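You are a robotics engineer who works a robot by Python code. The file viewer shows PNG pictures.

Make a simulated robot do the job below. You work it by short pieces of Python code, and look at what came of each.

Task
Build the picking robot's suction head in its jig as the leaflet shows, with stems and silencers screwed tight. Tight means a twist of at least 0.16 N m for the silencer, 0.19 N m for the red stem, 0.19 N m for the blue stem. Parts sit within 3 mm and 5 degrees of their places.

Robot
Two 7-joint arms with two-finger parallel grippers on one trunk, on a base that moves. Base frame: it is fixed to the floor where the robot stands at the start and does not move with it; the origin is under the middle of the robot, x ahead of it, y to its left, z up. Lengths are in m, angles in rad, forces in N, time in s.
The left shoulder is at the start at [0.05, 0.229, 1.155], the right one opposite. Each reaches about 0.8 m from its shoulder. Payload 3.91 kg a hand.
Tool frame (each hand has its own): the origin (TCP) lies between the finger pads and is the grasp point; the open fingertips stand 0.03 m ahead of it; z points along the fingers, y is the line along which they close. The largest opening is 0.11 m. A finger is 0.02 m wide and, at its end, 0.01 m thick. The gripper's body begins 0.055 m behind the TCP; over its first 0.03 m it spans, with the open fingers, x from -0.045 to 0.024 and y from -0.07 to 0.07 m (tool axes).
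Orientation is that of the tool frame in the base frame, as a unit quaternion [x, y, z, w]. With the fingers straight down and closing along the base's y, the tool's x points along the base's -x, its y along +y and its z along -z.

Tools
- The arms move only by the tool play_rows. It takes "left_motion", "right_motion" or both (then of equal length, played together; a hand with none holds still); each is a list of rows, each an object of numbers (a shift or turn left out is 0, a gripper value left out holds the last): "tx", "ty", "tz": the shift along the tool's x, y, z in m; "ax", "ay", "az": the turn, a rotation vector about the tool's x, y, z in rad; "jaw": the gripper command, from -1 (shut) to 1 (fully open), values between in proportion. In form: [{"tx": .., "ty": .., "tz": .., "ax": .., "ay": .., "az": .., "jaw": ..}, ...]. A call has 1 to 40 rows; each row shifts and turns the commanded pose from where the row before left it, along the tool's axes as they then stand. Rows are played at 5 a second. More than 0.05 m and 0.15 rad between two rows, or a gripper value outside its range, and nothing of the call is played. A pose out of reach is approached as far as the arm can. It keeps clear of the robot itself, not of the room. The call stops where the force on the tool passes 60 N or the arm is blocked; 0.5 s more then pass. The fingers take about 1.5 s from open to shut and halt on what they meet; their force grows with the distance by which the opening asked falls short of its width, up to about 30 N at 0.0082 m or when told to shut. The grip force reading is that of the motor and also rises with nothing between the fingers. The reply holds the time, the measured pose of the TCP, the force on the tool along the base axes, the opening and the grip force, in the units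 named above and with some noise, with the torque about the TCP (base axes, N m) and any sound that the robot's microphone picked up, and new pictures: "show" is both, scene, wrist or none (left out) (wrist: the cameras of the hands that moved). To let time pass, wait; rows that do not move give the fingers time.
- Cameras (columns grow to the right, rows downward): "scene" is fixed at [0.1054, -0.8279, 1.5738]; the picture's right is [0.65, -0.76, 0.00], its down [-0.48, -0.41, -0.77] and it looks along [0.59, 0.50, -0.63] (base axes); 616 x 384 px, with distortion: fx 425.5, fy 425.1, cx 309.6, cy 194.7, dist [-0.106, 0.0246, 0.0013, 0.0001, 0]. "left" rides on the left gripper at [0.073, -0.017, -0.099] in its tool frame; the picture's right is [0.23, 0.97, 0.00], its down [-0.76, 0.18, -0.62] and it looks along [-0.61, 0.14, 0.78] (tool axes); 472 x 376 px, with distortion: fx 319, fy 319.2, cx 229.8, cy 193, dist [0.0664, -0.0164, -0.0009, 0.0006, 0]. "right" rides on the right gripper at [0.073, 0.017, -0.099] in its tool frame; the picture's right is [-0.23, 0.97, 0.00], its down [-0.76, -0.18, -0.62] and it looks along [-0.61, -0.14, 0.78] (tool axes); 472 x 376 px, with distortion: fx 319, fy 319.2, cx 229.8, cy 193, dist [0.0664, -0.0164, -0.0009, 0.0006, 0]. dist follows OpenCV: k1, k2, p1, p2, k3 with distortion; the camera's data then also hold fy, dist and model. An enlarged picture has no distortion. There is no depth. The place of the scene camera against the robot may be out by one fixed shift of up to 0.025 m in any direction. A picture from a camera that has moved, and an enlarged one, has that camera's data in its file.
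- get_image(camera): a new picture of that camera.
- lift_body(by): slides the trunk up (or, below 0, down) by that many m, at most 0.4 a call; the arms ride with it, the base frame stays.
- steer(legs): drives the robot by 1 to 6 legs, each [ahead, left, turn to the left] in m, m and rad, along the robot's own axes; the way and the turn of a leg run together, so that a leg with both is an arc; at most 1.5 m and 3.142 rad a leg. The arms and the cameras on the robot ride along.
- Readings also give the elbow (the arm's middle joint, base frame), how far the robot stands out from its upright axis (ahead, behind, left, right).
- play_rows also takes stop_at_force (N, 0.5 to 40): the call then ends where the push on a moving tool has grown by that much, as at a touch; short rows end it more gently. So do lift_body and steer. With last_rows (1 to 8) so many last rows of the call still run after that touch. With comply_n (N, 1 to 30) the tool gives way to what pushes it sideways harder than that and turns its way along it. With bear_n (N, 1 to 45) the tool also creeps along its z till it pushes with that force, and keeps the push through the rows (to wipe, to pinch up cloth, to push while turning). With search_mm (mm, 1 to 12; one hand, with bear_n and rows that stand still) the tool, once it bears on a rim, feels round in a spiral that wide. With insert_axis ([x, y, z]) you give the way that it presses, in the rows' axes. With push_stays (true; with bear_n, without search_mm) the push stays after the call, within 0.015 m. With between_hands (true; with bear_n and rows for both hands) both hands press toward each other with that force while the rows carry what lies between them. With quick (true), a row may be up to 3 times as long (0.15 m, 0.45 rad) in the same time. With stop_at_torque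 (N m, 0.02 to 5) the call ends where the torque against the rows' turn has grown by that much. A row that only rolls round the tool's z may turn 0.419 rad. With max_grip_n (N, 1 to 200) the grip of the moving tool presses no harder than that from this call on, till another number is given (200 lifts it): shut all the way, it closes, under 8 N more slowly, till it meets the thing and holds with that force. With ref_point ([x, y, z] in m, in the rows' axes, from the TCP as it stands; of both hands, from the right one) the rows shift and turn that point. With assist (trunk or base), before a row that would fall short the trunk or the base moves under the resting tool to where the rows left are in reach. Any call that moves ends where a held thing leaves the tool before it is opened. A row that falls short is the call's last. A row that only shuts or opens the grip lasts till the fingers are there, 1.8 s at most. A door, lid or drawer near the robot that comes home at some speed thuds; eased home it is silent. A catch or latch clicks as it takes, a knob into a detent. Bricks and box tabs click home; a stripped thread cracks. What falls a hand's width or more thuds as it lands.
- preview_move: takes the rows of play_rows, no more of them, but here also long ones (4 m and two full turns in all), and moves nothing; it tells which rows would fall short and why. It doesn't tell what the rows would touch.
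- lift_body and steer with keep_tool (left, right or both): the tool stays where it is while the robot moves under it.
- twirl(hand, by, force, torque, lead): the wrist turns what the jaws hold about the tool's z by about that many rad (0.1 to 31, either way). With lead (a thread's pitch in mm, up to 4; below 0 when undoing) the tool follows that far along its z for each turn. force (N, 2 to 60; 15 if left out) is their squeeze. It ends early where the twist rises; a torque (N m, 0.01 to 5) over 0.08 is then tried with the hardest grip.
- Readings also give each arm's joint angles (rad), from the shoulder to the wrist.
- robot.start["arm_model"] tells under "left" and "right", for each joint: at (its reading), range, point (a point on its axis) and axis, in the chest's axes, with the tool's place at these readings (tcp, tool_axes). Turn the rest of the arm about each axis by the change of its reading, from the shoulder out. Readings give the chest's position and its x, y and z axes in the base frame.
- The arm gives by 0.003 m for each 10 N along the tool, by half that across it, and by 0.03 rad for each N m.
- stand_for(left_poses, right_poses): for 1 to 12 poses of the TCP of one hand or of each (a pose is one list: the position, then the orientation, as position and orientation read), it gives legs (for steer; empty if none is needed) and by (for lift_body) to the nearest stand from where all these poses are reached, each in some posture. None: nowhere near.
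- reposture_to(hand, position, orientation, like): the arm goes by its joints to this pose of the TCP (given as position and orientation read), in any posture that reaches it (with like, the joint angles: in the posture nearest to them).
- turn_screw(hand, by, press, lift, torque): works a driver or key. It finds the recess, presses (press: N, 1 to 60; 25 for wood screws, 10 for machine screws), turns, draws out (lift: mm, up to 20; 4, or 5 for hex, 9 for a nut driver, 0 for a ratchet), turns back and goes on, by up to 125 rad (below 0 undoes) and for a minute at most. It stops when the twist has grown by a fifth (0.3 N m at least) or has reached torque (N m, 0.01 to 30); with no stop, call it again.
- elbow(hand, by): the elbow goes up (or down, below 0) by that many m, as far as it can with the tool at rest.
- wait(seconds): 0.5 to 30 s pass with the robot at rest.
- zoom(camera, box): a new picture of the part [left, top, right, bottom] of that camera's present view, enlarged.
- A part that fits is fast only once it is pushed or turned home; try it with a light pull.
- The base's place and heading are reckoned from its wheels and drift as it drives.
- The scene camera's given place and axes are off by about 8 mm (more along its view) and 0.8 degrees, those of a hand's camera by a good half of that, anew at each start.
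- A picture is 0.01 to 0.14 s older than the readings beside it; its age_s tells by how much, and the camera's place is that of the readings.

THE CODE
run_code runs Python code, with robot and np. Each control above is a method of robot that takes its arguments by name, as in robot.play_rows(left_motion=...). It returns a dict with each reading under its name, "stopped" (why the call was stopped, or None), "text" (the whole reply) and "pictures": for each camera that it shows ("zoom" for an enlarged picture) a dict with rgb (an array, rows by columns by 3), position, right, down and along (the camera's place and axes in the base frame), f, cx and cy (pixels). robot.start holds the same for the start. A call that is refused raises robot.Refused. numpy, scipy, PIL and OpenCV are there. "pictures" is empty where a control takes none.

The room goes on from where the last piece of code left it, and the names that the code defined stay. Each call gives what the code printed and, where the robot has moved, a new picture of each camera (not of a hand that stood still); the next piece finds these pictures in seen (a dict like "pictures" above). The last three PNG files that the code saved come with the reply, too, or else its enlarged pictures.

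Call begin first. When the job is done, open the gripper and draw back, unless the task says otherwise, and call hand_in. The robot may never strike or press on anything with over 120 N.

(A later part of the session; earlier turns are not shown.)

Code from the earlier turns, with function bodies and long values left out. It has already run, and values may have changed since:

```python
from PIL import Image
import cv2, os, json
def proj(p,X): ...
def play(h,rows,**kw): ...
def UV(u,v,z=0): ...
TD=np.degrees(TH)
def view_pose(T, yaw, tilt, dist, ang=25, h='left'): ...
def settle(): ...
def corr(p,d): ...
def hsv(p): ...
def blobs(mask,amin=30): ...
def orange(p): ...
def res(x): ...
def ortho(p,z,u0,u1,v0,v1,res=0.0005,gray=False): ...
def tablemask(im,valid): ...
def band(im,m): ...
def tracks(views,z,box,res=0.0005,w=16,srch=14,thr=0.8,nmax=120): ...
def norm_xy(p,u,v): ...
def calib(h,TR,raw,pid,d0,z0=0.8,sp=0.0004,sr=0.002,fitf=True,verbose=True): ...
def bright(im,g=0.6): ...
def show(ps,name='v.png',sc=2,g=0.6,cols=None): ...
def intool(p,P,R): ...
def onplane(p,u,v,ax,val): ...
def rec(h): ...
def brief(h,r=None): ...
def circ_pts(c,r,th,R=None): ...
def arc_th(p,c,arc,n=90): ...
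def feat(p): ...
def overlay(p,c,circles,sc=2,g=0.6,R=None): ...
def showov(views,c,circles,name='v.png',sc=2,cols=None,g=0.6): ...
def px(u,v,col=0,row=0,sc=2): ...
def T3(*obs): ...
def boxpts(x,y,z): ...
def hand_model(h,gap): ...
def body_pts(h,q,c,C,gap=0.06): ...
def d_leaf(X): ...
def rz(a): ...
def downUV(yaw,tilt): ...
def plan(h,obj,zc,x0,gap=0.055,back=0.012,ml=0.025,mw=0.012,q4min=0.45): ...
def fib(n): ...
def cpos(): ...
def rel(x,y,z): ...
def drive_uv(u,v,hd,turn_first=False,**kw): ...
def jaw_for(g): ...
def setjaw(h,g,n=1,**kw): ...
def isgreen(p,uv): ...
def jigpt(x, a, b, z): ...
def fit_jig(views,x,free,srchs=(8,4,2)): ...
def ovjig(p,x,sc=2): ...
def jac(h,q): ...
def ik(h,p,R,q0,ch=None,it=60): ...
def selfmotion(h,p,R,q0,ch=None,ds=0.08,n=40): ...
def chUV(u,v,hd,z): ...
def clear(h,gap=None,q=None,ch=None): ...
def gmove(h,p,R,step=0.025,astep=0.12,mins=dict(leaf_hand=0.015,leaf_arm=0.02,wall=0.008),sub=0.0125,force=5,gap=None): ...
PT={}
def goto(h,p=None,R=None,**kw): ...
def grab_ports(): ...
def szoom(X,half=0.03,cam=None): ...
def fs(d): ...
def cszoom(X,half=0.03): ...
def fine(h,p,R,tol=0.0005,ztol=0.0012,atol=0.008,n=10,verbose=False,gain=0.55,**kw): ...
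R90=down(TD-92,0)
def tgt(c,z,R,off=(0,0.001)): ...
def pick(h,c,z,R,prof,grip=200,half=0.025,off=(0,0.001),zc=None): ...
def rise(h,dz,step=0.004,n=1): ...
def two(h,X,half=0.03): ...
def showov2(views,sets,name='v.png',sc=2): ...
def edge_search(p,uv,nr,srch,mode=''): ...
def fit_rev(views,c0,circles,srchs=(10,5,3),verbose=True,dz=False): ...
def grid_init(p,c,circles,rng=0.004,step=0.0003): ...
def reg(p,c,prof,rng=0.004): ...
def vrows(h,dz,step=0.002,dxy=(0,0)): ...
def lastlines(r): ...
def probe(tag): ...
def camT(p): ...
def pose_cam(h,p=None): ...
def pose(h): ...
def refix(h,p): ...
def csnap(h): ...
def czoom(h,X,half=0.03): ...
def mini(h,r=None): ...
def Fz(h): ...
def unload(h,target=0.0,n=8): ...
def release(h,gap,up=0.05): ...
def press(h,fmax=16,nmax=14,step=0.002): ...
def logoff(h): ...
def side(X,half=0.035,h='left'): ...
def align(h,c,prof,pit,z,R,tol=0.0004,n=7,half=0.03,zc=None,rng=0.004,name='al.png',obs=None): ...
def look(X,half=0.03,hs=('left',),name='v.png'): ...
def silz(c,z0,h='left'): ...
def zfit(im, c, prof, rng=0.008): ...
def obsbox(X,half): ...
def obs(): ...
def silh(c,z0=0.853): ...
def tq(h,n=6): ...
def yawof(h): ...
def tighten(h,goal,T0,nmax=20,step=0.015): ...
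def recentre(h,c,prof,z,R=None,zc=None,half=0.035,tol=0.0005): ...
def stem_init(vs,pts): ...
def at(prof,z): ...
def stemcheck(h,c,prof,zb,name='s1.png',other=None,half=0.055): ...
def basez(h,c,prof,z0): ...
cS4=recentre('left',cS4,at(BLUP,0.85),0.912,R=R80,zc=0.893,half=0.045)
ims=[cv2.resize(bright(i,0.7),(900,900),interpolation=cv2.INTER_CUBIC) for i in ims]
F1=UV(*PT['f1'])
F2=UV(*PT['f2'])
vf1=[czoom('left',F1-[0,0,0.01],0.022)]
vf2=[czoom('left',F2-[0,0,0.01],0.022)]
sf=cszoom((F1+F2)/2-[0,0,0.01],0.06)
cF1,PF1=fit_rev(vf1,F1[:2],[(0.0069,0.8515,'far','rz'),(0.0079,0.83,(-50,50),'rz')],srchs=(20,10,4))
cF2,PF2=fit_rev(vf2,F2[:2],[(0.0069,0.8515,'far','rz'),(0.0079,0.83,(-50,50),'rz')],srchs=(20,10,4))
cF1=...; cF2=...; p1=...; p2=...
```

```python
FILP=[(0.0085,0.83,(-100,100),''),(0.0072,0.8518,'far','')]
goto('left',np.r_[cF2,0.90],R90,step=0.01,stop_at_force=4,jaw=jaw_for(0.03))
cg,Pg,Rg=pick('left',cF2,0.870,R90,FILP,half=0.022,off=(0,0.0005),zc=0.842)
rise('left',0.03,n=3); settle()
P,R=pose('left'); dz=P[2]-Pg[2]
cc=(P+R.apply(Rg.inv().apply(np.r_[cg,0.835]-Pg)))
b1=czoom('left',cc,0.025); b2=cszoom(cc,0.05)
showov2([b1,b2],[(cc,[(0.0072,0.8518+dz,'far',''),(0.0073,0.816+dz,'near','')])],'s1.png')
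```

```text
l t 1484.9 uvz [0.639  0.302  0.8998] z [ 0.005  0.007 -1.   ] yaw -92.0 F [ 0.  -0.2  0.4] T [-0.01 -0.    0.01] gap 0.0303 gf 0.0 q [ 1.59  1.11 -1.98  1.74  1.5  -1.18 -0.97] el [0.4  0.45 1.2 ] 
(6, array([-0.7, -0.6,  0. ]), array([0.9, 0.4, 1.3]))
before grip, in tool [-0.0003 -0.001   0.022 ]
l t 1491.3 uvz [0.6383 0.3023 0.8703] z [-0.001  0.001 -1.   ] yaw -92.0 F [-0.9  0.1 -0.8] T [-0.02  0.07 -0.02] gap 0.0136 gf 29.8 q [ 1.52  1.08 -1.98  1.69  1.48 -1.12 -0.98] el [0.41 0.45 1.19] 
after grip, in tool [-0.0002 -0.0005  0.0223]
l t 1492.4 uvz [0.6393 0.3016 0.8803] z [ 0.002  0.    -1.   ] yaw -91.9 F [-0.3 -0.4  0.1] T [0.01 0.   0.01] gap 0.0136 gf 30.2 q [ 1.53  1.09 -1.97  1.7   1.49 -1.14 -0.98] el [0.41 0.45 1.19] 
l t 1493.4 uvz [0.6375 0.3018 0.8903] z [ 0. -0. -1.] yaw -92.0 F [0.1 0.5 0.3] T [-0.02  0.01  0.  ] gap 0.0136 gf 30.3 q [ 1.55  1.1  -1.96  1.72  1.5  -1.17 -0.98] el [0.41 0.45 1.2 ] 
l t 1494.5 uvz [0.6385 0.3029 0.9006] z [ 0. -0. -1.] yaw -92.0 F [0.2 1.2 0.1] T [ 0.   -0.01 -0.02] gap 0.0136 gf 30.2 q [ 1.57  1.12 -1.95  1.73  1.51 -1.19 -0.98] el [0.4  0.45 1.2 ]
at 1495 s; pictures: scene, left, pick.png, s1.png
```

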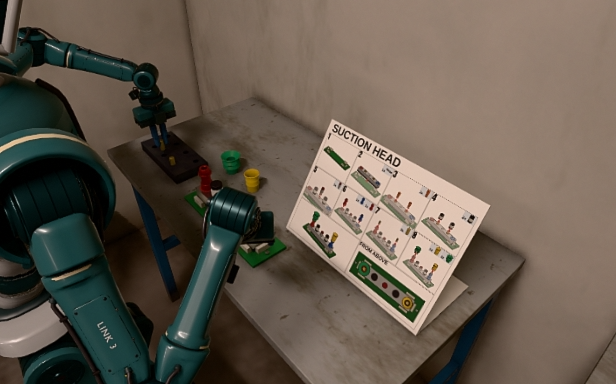

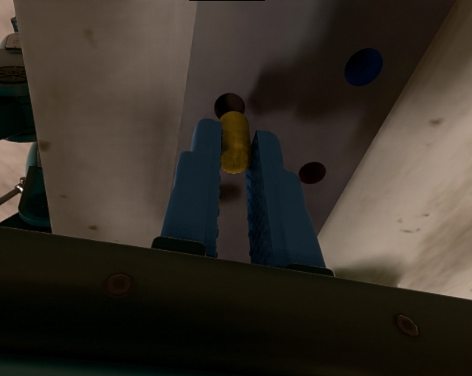

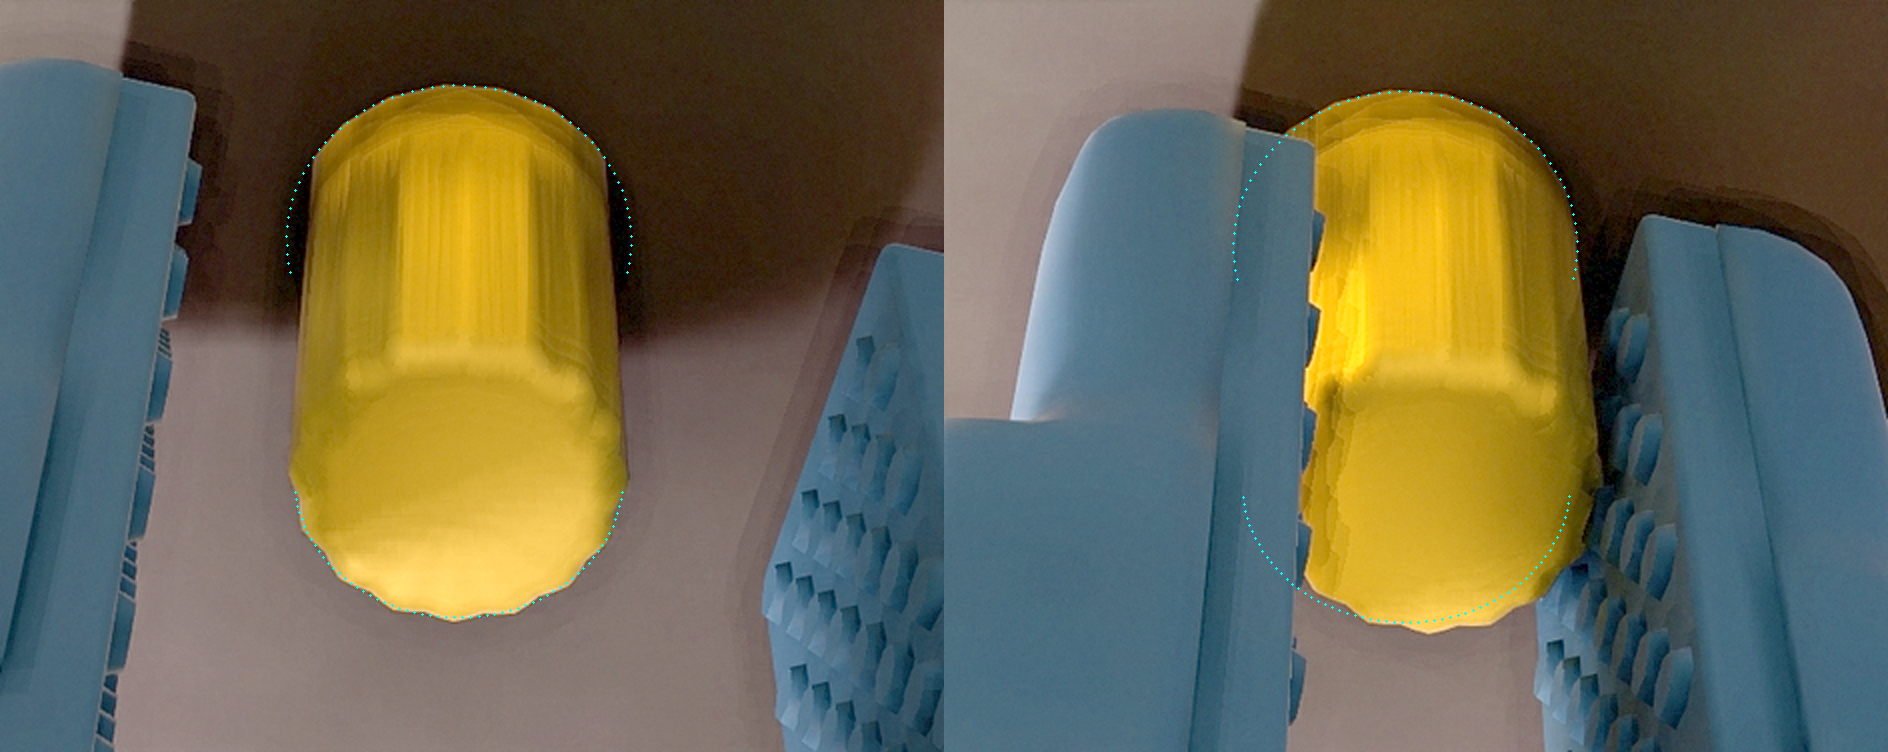

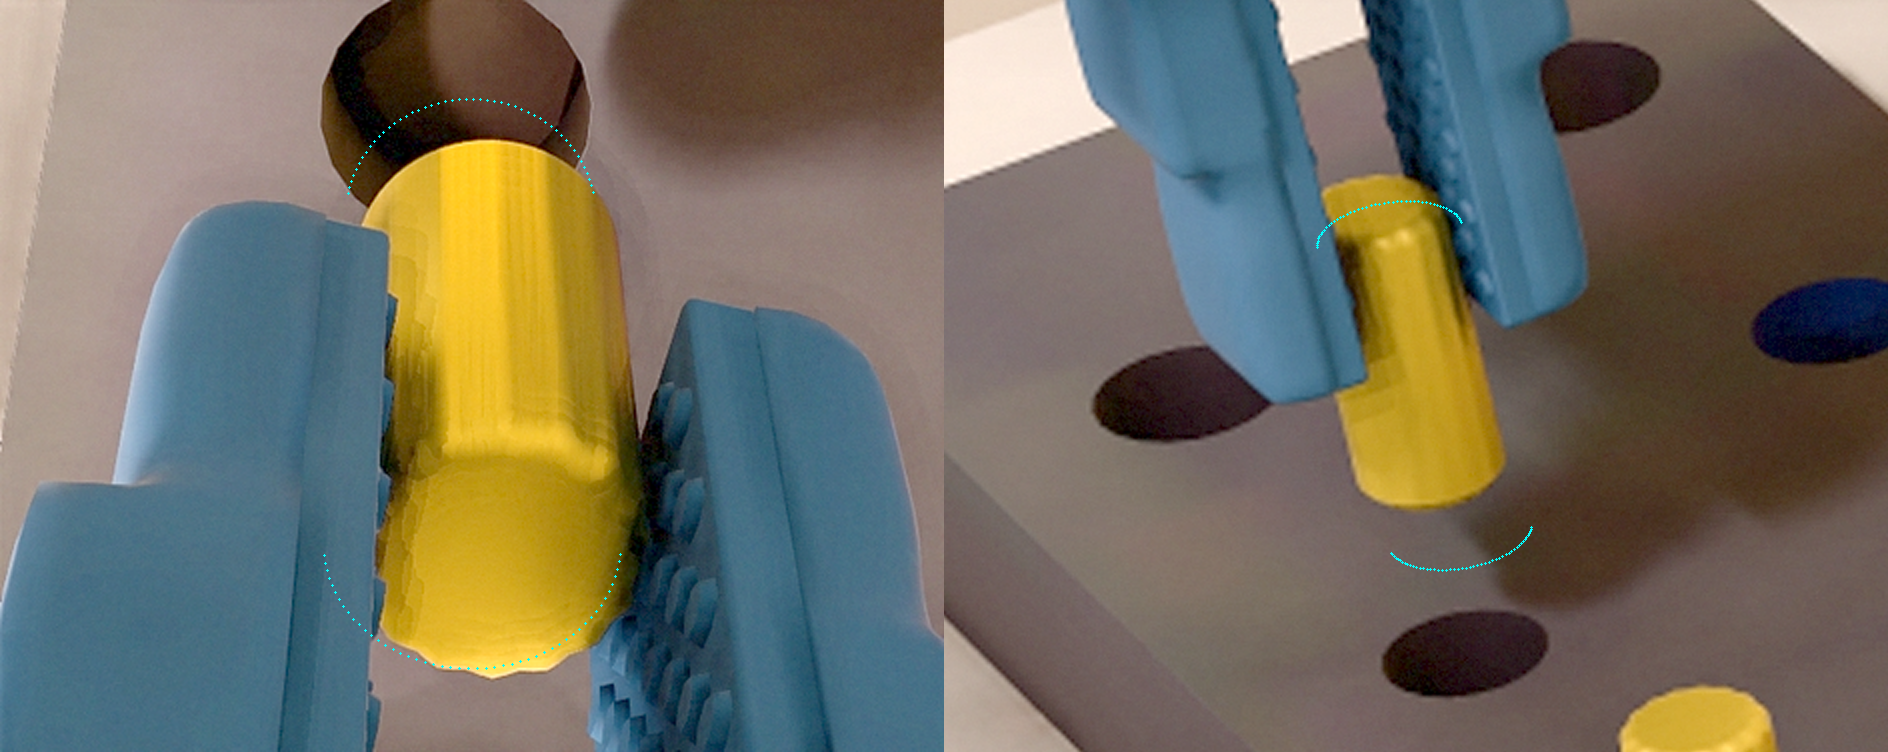

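```python
def fil_in_hand(name='s2.png'):
    settle(); P,R=pose('left'); zt=P[2]-(Pg[2]-0.8518)
    cc=P+R.apply([0,0.0005,0.035]); b=czoom('left',cc,0.022)
    out=[]
    for pr in ([(0.0072,zt,(140,225),'')],[(0.0073,zt-0.031,(-60,60),'')]):
        c=grid_init(b,cc[:2],pr,0.002,0.0002); c,pp=fit_rev([b],c,pr,srchs=(4,3),verbose=False)
        out.append((c,pp)); print(' in tool',R.inv().apply(np.r_[c,pr[0][1]]-P).round(4),'res %.2f'%fit_rev.res)
    showov2([b],out,name)
    return R.inv().apply(np.r_[out[1][0],zt-0.032]-P)
pitF=fil_in_hand()
rise('left',0.11,step=0.015)
T=np.r_[cS4,0.90]
p,Rv=view_pose(T,TD+52,-36,0.31,ang=28,h='right'); goto('right',p,Rv,step=0.02); print(clear('right'))
goto('left',UV(0.64,0.1,1.01),R90,step=0.03)
goto('left',np.r_[cS4,1.01],R90,step=0.025)
goto('left',np.r_[cS4,0.988],R90,step=0.008,stop_at_force=4); settle()
X=np.r_[cS4,0.914]
b1=czoom('left',X,0.03); b2=czoom('right',X+[0,0,0.01],0.04)
TB=[(0.008,0.9131,(-100,100),''),(0.0159,0.8995,(-70,70),''),(0.0204,0.85,(-60,60),'')]
ct,_=fit_rev([b1],grid_init(b1,cS4,TB,0.003),TB,srchs=(4,3))
showov2([b1,b2],[(ct,TB)],'s1.png')
```

```text
in tool [-0.0003  0.0008  0.0185] res 0.70
 in tool [-0.0003  0.0005  0.0495] res 0.27
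l t 1500.3 uvz [0.6387 0.3028 1.0107] z [-0.  0. -1.] yaw -92.0 F [ 0.9 -0.4 -0.3] T [0.01 0.01 0.02] gap 0.0136 gf 30.1 q [ 1.83  1.17 -1.9   1.81  1.64 -1.45 -1.  ] el [0.38 0.46 1.24] 
r t 1500.9 uvz [ 0.5307 -0.3058  0.9984] z [ 0.361  0.462 -0.81 ] yaw 52.2 F [ 0.8 -0.7  0.1] T [-0.01 -0.   -0.01] gap 0.0797 gf 0.0 q [-0.09  0.58  0.34  2.45 -1.94  1.79  2.75] el [ 0.25 -0.45  0.95] 
{'leaf_hand': 0.2, 'leaf_arm': 0.351, 'wall': 0.506, 'low': 0.08}
l t 1502.8 uvz [0.6398 0.0994 1.0096] z [-0.006 -0.001 -1.   ] yaw -92.0 F [-0.2  0.4  0.1] T [-0.01  0.01  0.01] gap 0.0136 gf 29.9 q [ 1.77  0.68 -1.84  1.85  1.69 -1.4  -0.48] el [0.49 0.36 1.25] 
l t 1505.6 uvz [ 0.6314 -0.1799  1.0093] z [ 0.002  0.003 -1.   ] yaw -92.1 F [ 0.5  0.3 -0.2] T [-0.02 -0.   -0.01] gap 0.0136 gf 29.6 q [ 1.7  -0.18 -1.76  1.22  1.76 -1.42 -0.25] el [0.55 0.11 1.24] 
l t 1506.8 uvz [ 0.6329 -0.1791  0.9878] z [ 0.001  0.003 -1.   ] yaw -92.0 F [ 0.2  0.2 -0.4] T [-0.01  0.01  0.  ] gap 0.0136 gf 29.9 q [ 1.66 -0.18 -1.78  1.21  1.73 -1.39 -0.25] el [0.55 0.11 1.23] 
axis uv [ 0.6312 -0.1816] circles [(0.008, 0.9131), (0.0159, 0.8995), (0.0204, 0.85)] med res 0.53
at 1507 s; pictures: scene, right, left, s2.png, s1.png
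```

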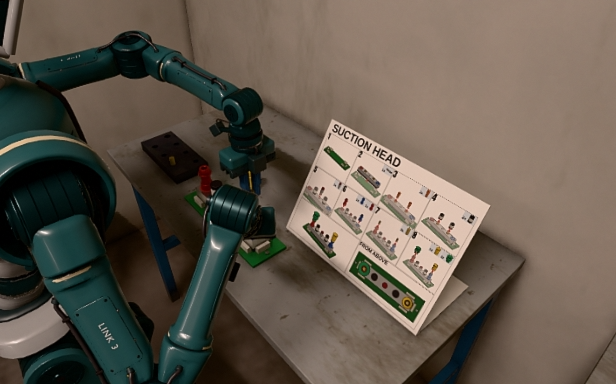

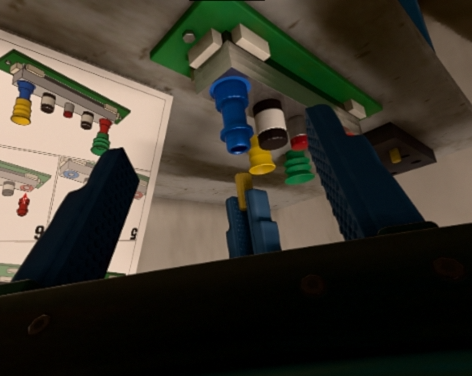

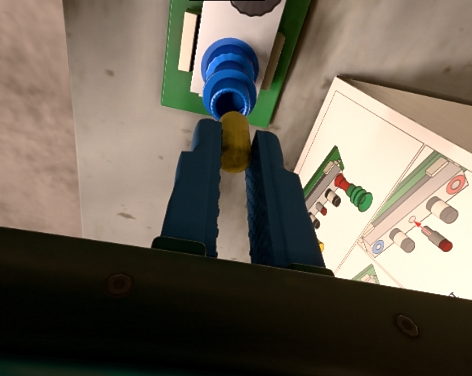

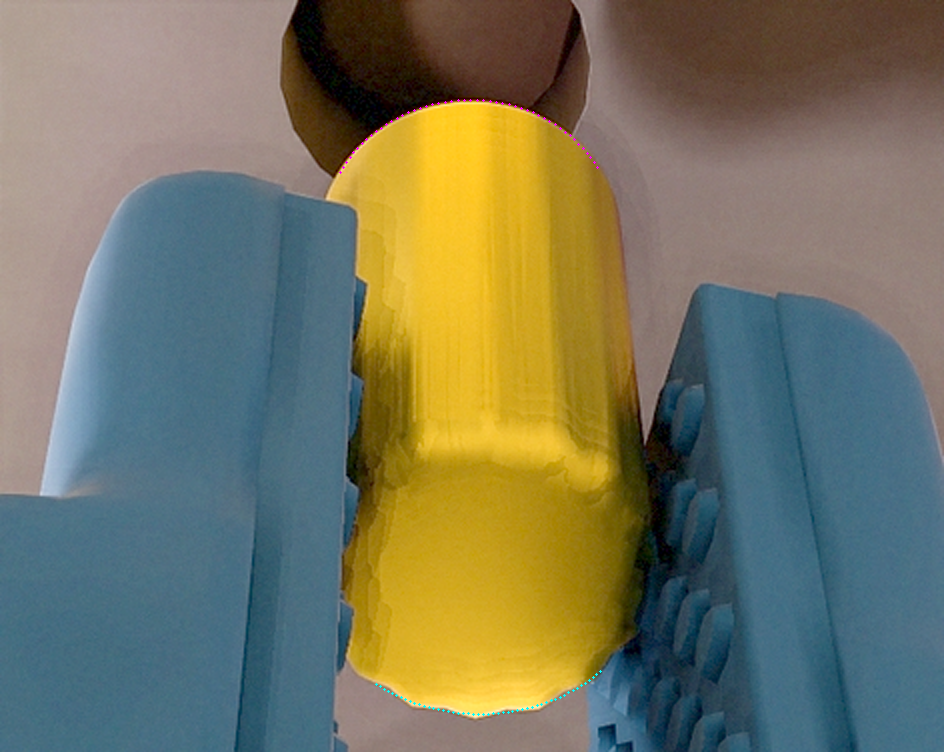

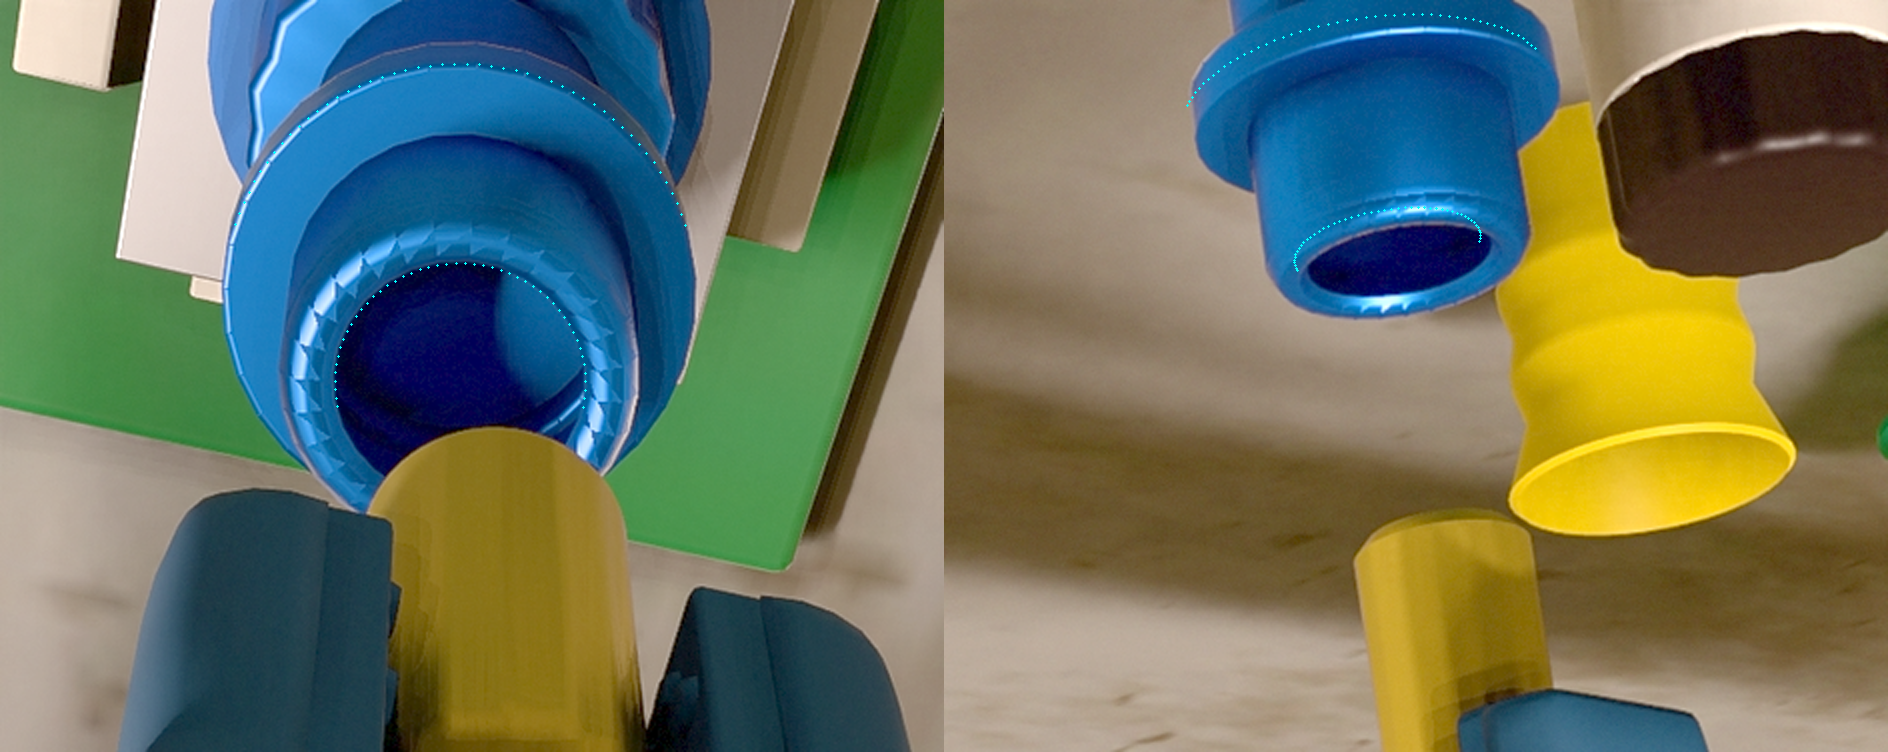

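```python
TB=[(0.008,0.9131,(-75,75),''),(0.0159,0.8995,(-70,70),'')]
ct,e=align('left',ct,TB,pitF,0.9715,R90,obs='right',n=7,half=0.025,rng=0.0015,zc=0.916)
```

```text
port [ 0.6312 -0.1815] res 0.26 err mm [ -1.5  -1.3 -16.3] mrad [ 1. -2. -1.]
  port [ 0.6308 -0.181 ] res 0.25 err mm [-0.1 -0.9 -1.2] mrad [ 0. -3. -1.]
  port [ 0.6314 -0.1815] res 0.19 err mm [ 0.5 -0.5 -0.7] mrad [ 1. -2. -1.]
  port [ 0.6315 -0.1811] res 0.19 err mm [-0.2  0.4 -0.3] mrad [ 1. -3. -1.]
  port [ 0.632  -0.1814] res 0.31 err mm [-0.2  0.1 -1. ] mrad [ 2. -3. -1.]
at 1512 s; pictures: scene, left, al.png
```

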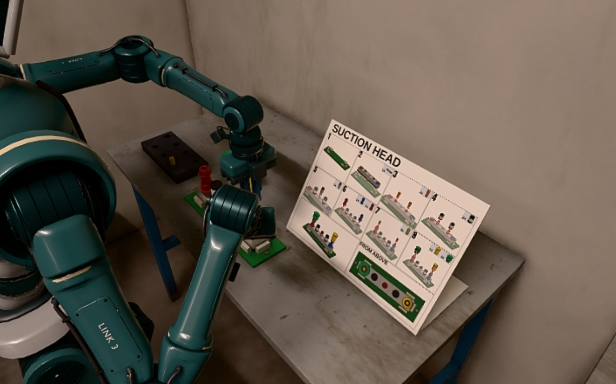

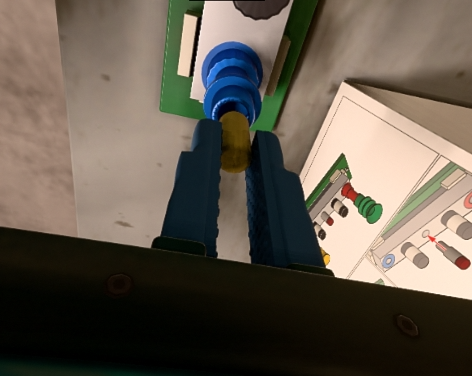

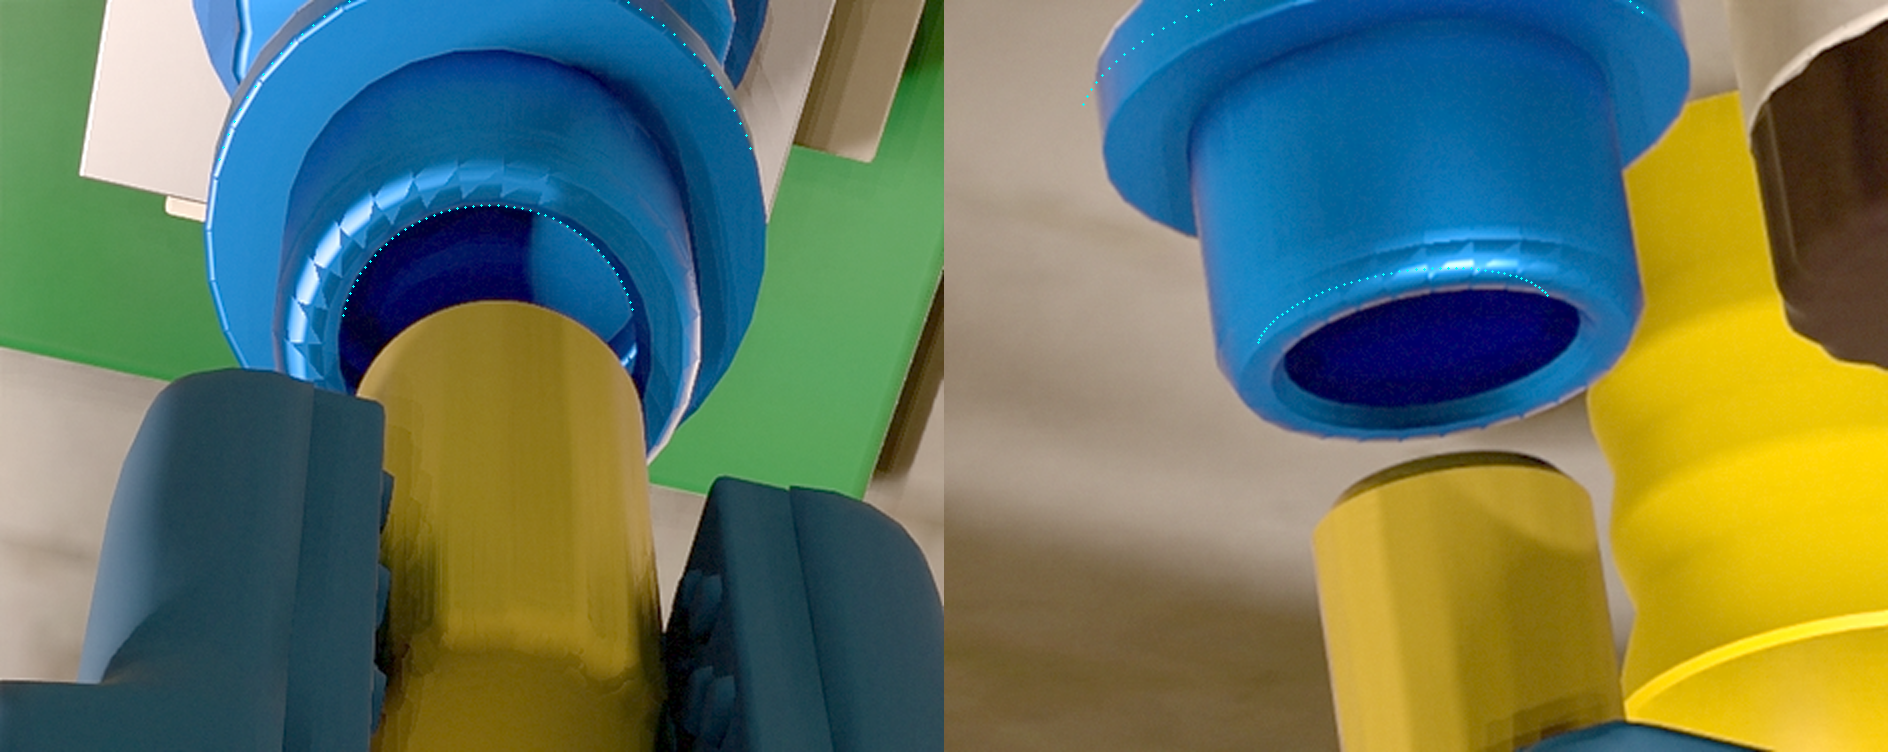

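```python
r=play('left',vrows('left',pose('left')[0][2]-0.9455,0.001),stop_at_force=4); mini('left',r); settle(); mini('left')
X=np.r_[ct,0.918]
show([czoom('left',X,0.025),czoom('right',X,0.03)],'s1.png')
```

```text
uvz [ 0.6316 -0.1811  0.9466] F [0.4 0.4 2.6] T [ 0.01  0.04 -0.04] gap 0.0136 stopped in row 27 (left hand): the force on the tool changed by as much as was asked; the commanded pose now lies on the row's line, as far along as the tool got
   uvz [ 0.6315 -0.1812  0.9467] F [-1.6  0.1  3.4] T [0.01 0.05 0.01] gap 0.0136
at 1519 s; pictures: scene, left, s1.png
```

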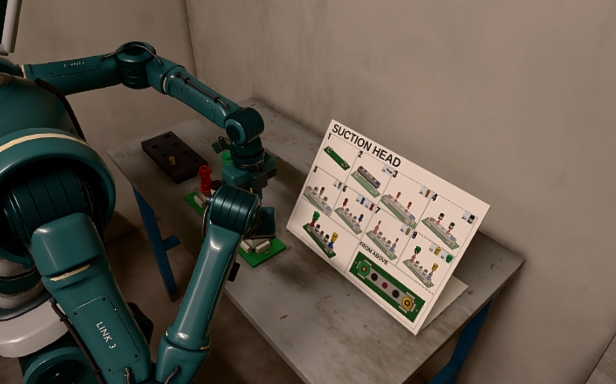

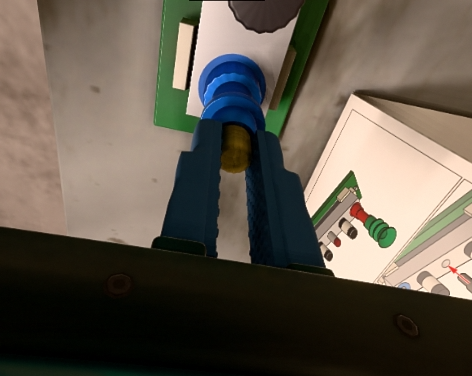

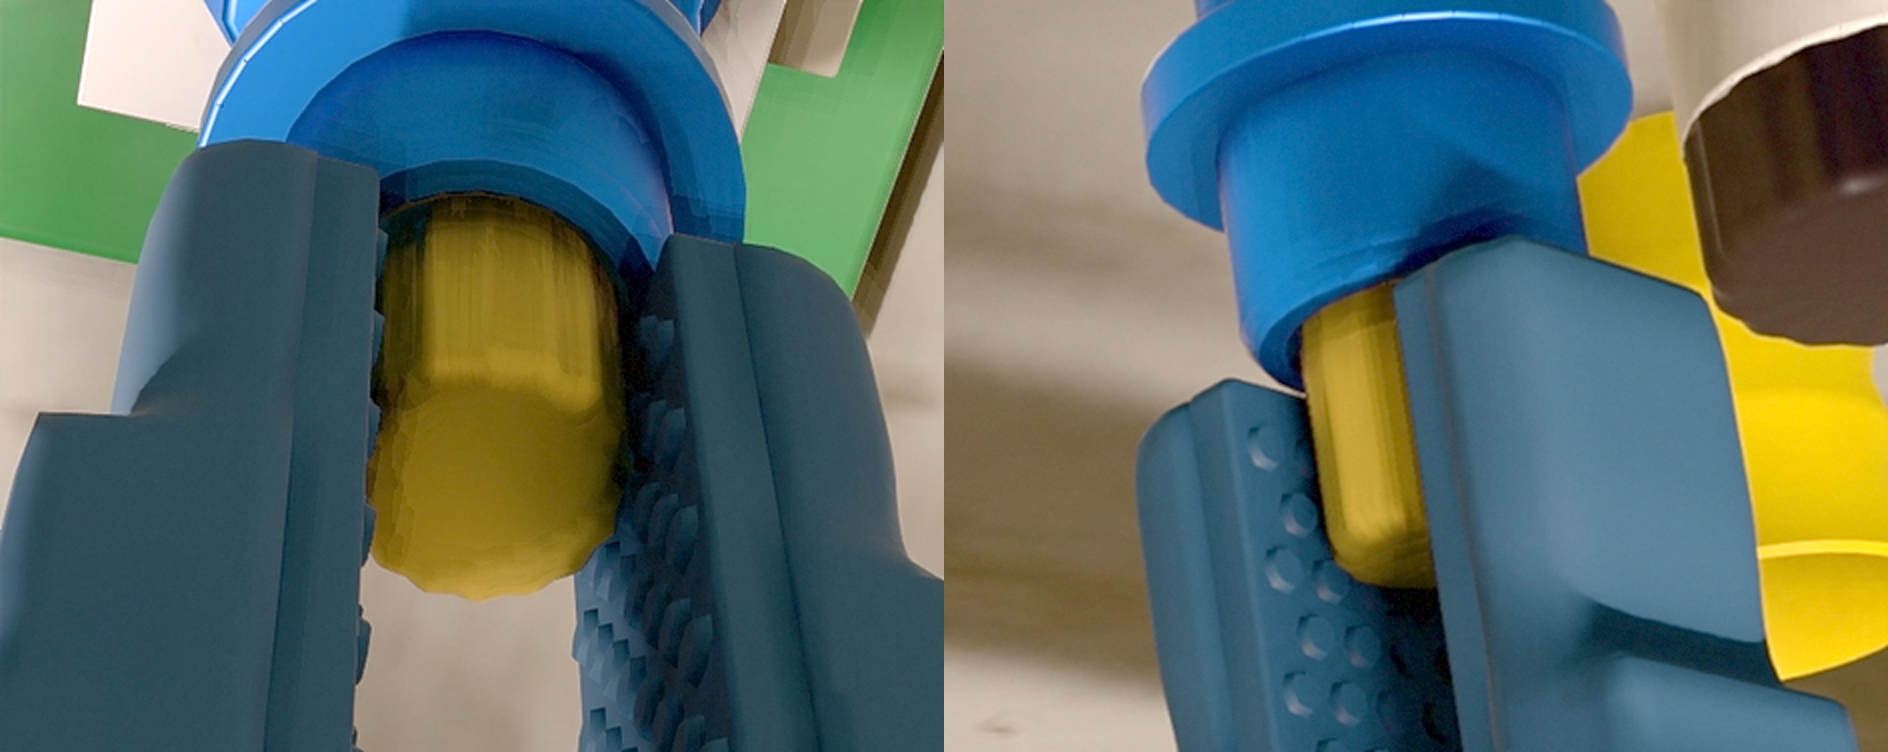

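```python
press('left',11,nmax=5,step=0.0015)
show([czoom('left',X,0.025),czoom('right',X,0.03)],'s1.png')
```

```text
uvz [ 0.6314 -0.1811  0.9468] F [-0.6  0.2  4.8] T [ 0.01  0.01 -0.04] gap 0.0136 
   uvz [ 0.6319 -0.1809  0.9469] F [-1.   1.3  7.9] T [ 0.02 -0.01  0.  ] gap 0.0136 
   uvz [ 0.6311 -0.1809  0.9455] F [-0.3  1.4  9.1] T [-0.    0.03  0.  ] gap 0.0136 
   uvz [ 0.6319 -0.181   0.9459] F [-0.8  1.8 13.6] T [0.08 0.   0.01] gap 0.0136
at 1524 s; pictures: scene, s1.png
```

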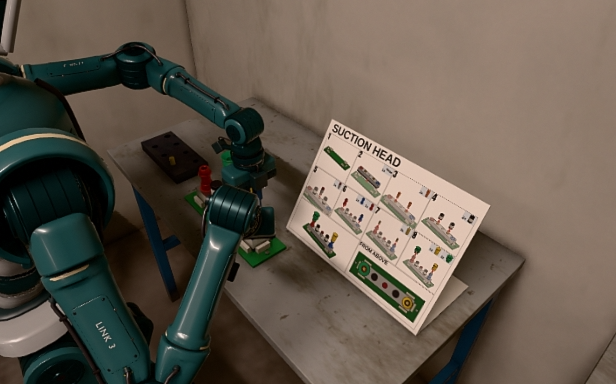

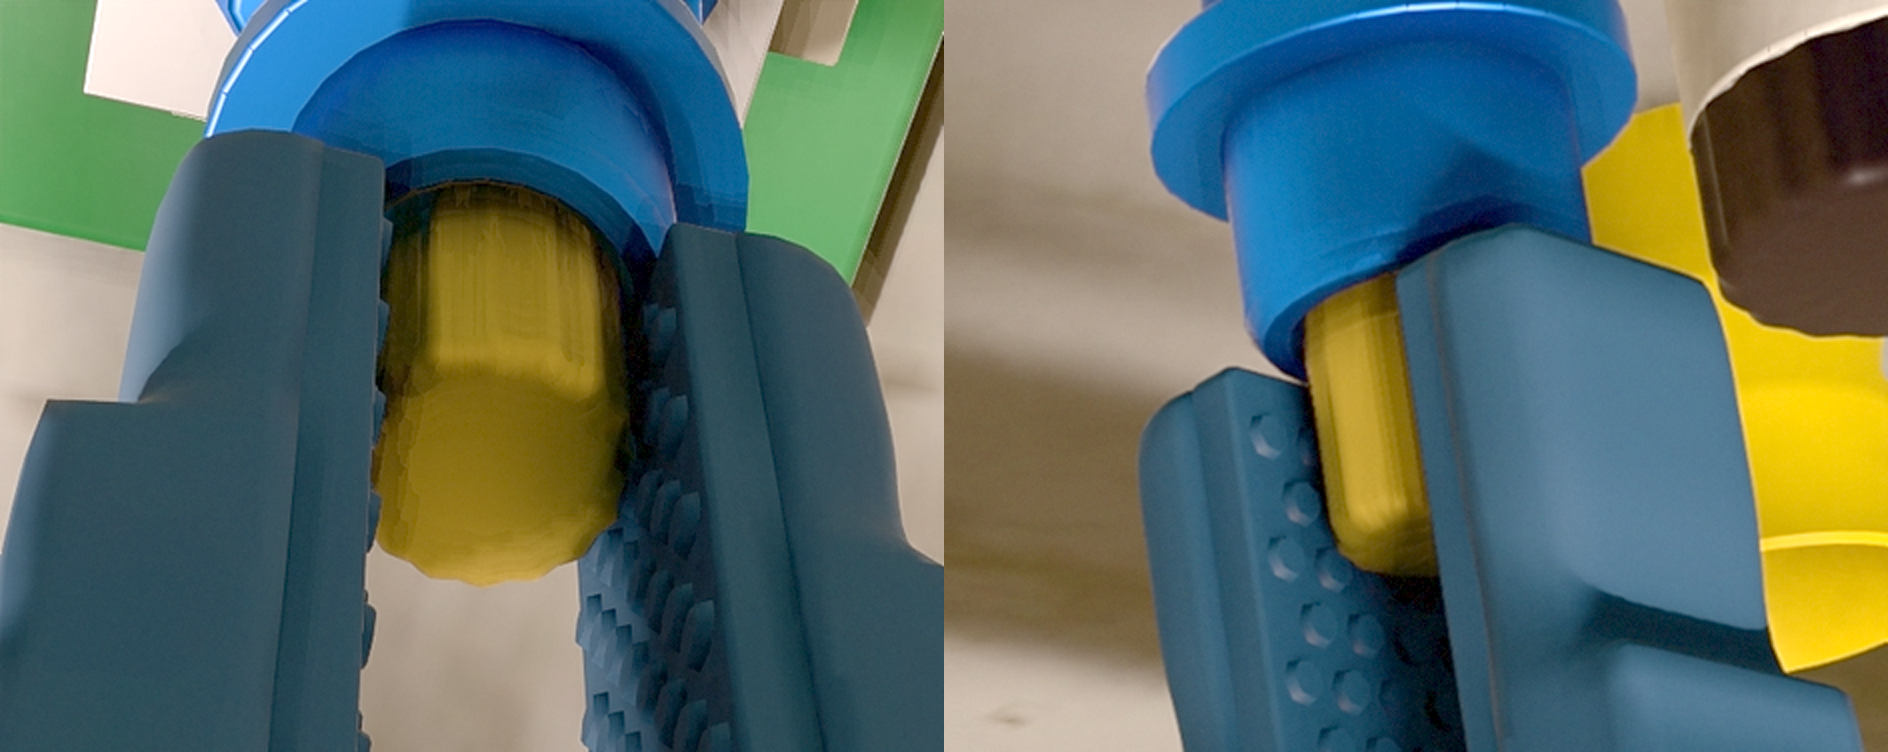

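```python
unload('left',0)
for i in range(3):
    r=play('left',vrows('left',-0.001,0.001)+[{},{},{}]); mini('left',r)
    if Fz('left')<-2.5: break
i0=czoom('right',X,0.03)
r=play('left',vrows('left',0.006,0.001),stop_at_force=4); mini('left',r)
press('left',8,nmax=3,step=0.0015); unload('left',0.5)
i1=czoom('right',X,0.03)
setjaw('left',0.03); settle()
i2=czoom('right',X,0.03)
goto('left',pose('left')[0]+[0,0,0.03],step=0.008,quiet=True,stop_at_force=5); settle()
i3=czoom('right',X,0.03)
show([i0,i1,i2,i3],'s1.png',cols=2)
```

```text
uvz [ 0.6323 -0.1806  0.9462] F [-0.8 -0.5 -0.1] T [-0.01 -0.01  0.02] gap 0.0136 
   uvz [ 0.6323 -0.1809  0.9474] F [-0.9  0.1  0.2] T [ 0.01  0.   -0.01] gap 0.0136 
   uvz [ 0.6318 -0.1812  0.9485] F [ 0.2  0.3 -0.3] T [-0.03 -0.    0.01] gap 0.0136 
   uvz [ 0.6326 -0.1804  0.9494] F [0.4 0.8 0.1] T [ 0.   -0.01 -0.01] gap 0.0136 
   uvz [ 0.632  -0.1803  0.9459] F [-0.2 -0.   0.3] T [-0.02 -0.01  0.03] gap 0.0136 stopped in row 7 (left hand): the force on the tool changed by as much as was asked; the commanded pose now lies on the row's line, as far along as the tool got
   uvz [ 0.6319 -0.1807  0.9466] F [ 0.1 -0.6  3.2] T [-0.    0.02 -0.03] gap 0.0136 
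   uvz [ 0.6321 -0.1805  0.9461] F [ 0.  -0.2  6.8] T [ 0.01 -0.01  0.  ] gap 0.0136 
   uvz [ 0.6317 -0.1812  0.9459] F [0.1 1.2 8.8] T [ 0.06 -0.02  0.  ] gap 0.0136 
   uvz [ 0.6322 -0.1806  0.945 ] F [ 0.  -0.8  0.9] T [-0.01 -0.01  0.03] gap 0.0136
at 1541 s; pictures: scene, left, s1.png
```

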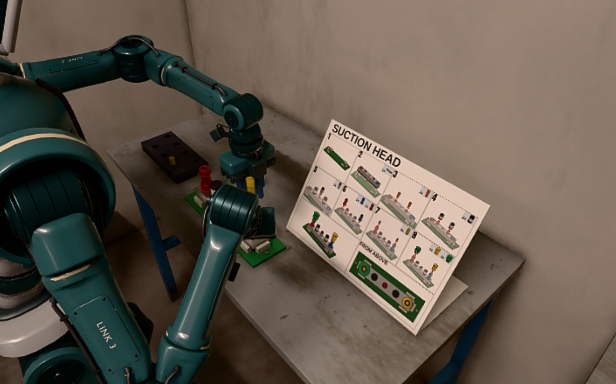

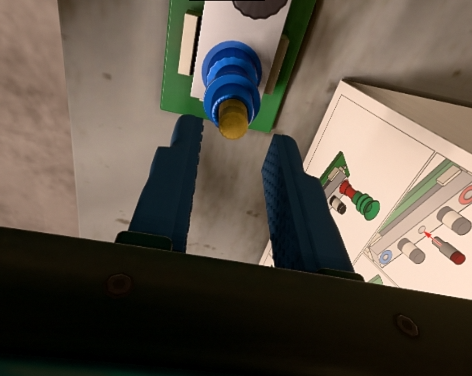

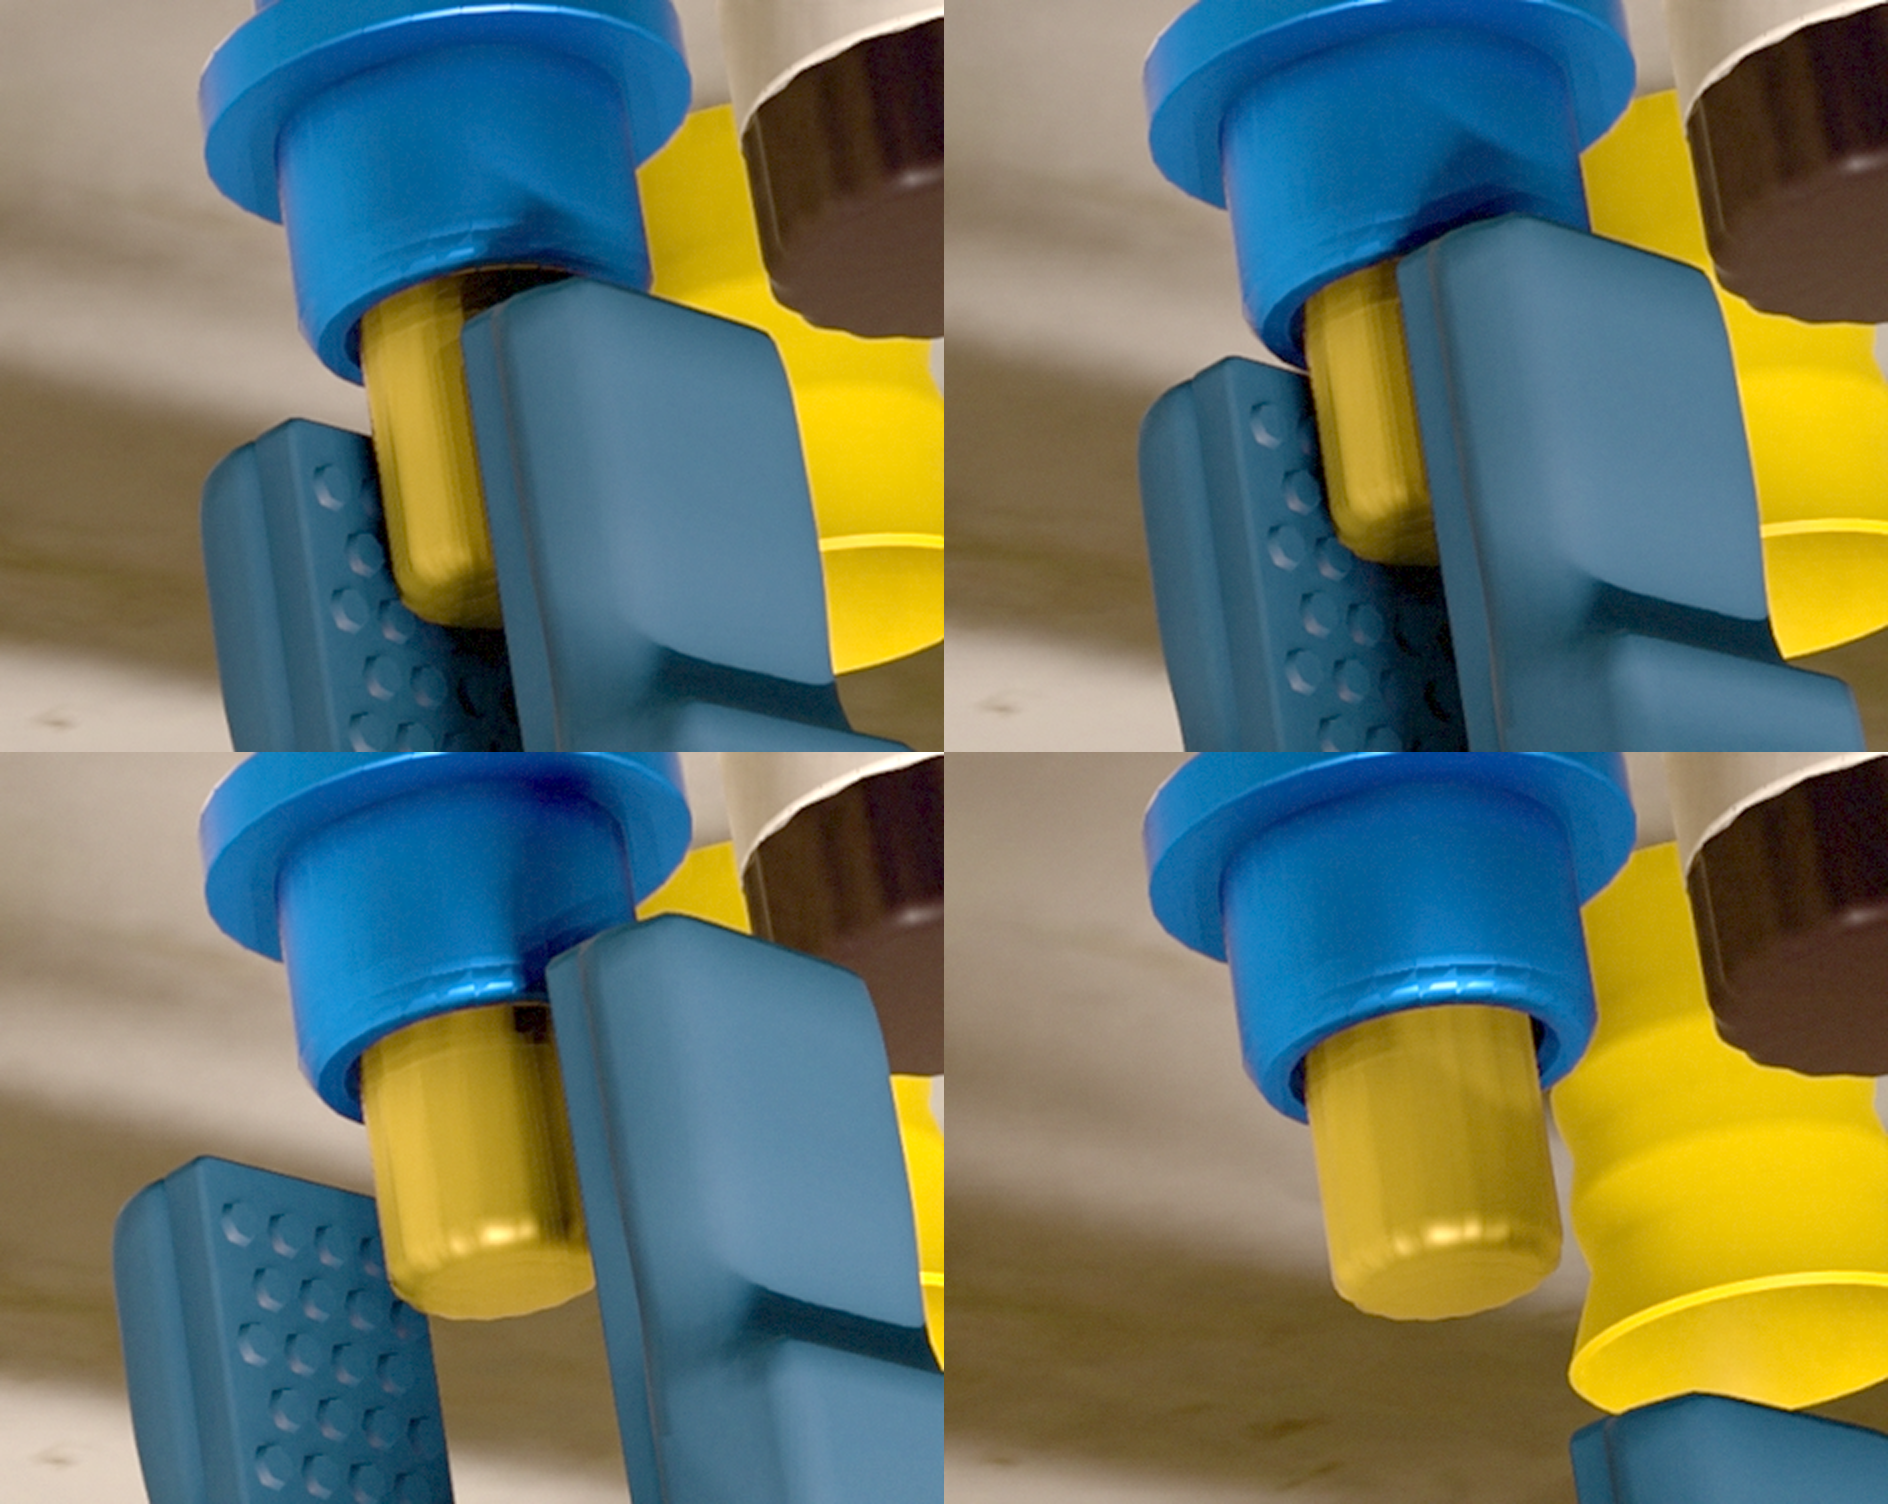

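```python
def filtop(h,c,rf):
    im=czoom(h,np.r_[c,0.915],0.035); q,d=reg(im,c,[(rf,0.8995,(-70,70),''),(rf,0.8955,(-70,70),'')],rng=0.004)
    best=[]
    F=feat(q); gx=cv2.Sobel(F,cv2.CV_32F,1,0); gy=cv2.Sobel(F,cv2.CV_32F,0,1); zs=np.arange(0.922,0.934,0.0001); S=[]
    for z in zs:
        ce=np.r_[c,z]; th=arc_th(q,ce,(130,230)); a=proj(q,circ_pts(ce,0.0068,th)); t=proj(q,circ_pts(ce,0.0068,th+0.01))-a
        n=np.stack([t[:,1],-t[:,0]],1); n/=np.linalg.norm(n,axis=1,keepdims=True)
        xx=a[None,:,0].astype(np.float32); yy=a[None,:,1].astype(np.float32)
        S.append(np.sqrt(np.linalg.norm(cv2.remap(gx,xx,yy,cv2.INTER_LINEAR)*n[None,:,0:1]+cv2.remap(gy,xx,yy,cv2.INTER_LINEAR)*n[None,:,1:2],axis=2)).mean())
    return zs[int(np.argmax(S))],q
za,qa=filtop('right',ct,0.0159); print('top',za)
play('left',[{'jaw':jaw_for(0.001)}]); settle(); brief('left')
print(fine('left',tgt(ct,0.967,R90,(0,0.0005)),R90,tol=0.0007,n=4,stop_at_force=4))
r=play('left',vrows('left',0.012,0.001),stop_at_force=4); mini('left',r)
press('left',19,nmax=6,step=0.0015); unload('left',0)
goto('left',pose('left')[0]+[0,0,0.03],step=0.008,quiet=True); settle()
zb,qb=filtop('right',ct,0.0159); print('top',zb)
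showov2([qa,qb],[(ct,[(0.0068,zb,(130,230),''),(0.0159,0.8995,(-70,70),'')])],'s1.png')
```

```text
top 0.9283999999999993
l t 1542.5 uvz [ 0.632  -0.1803  0.9757] z [ 0.002  0.003 -1.   ] yaw -92.0 F [-1.2 -0.3  0.9] T [0.03 0.02 0.04] gap 0.0 gf 22.6 q [ 1.61 -0.18 -1.78  1.2   1.69 -1.39 -0.24] el [0.55 0.11 1.22] 
(3, array([0.2, 0.6, 0.3]), array([ 2.2, -1.3, -0. ]))
   uvz [ 0.6307 -0.1819  0.9588] F [ 0.  -0.3 -0.2] T [-0.03  0.02  0.  ] gap 0.0 stopped in row 13 (left hand): the force on the tool changed by as much as was asked; the commanded pose now lies on the row's line, as far along as the tool got
   uvz [ 0.6307 -0.1818  0.959 ] F [-0.6 -0.5  2.6] T [-0.    0.01  0.  ] gap 0.0 
   uvz [ 0.6305 -0.1818  0.9587] F [-0.9  1.1  7. ] T [ 0.03  0.01 -0.03] gap 0.0 
   uvz [ 0.6299 -0.1826  0.9595] F [-0.1  1.3  8.4] T [ 0.07  0.02 -0.03] gap 0.0 
   uvz [ 0.6299 -0.1824  0.959 ] F [-1.1  0.9 13.4] T [ 0.11  0.02 -0.04] gap 0.0 
   uvz [ 0.6301 -0.1828  0.9596] F [-0.6  1.4 14.7] T [0.06 0.04 0.  ] gap 0.0 
   uvz [ 0.6296 -0.183   0.9597] F [-1.2  1.8 17.3] T [ 0.09  0.06 -0.02] gap 0.0 
   uvz [ 0.6293 -0.1815  0.9591] F [ 0.2 -0.5  0.2] T [-0.01 -0.   -0.03] gap 0.0 
top 0.9281999999999994
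at 1560 s; pictures: scene, left, s1.png
```

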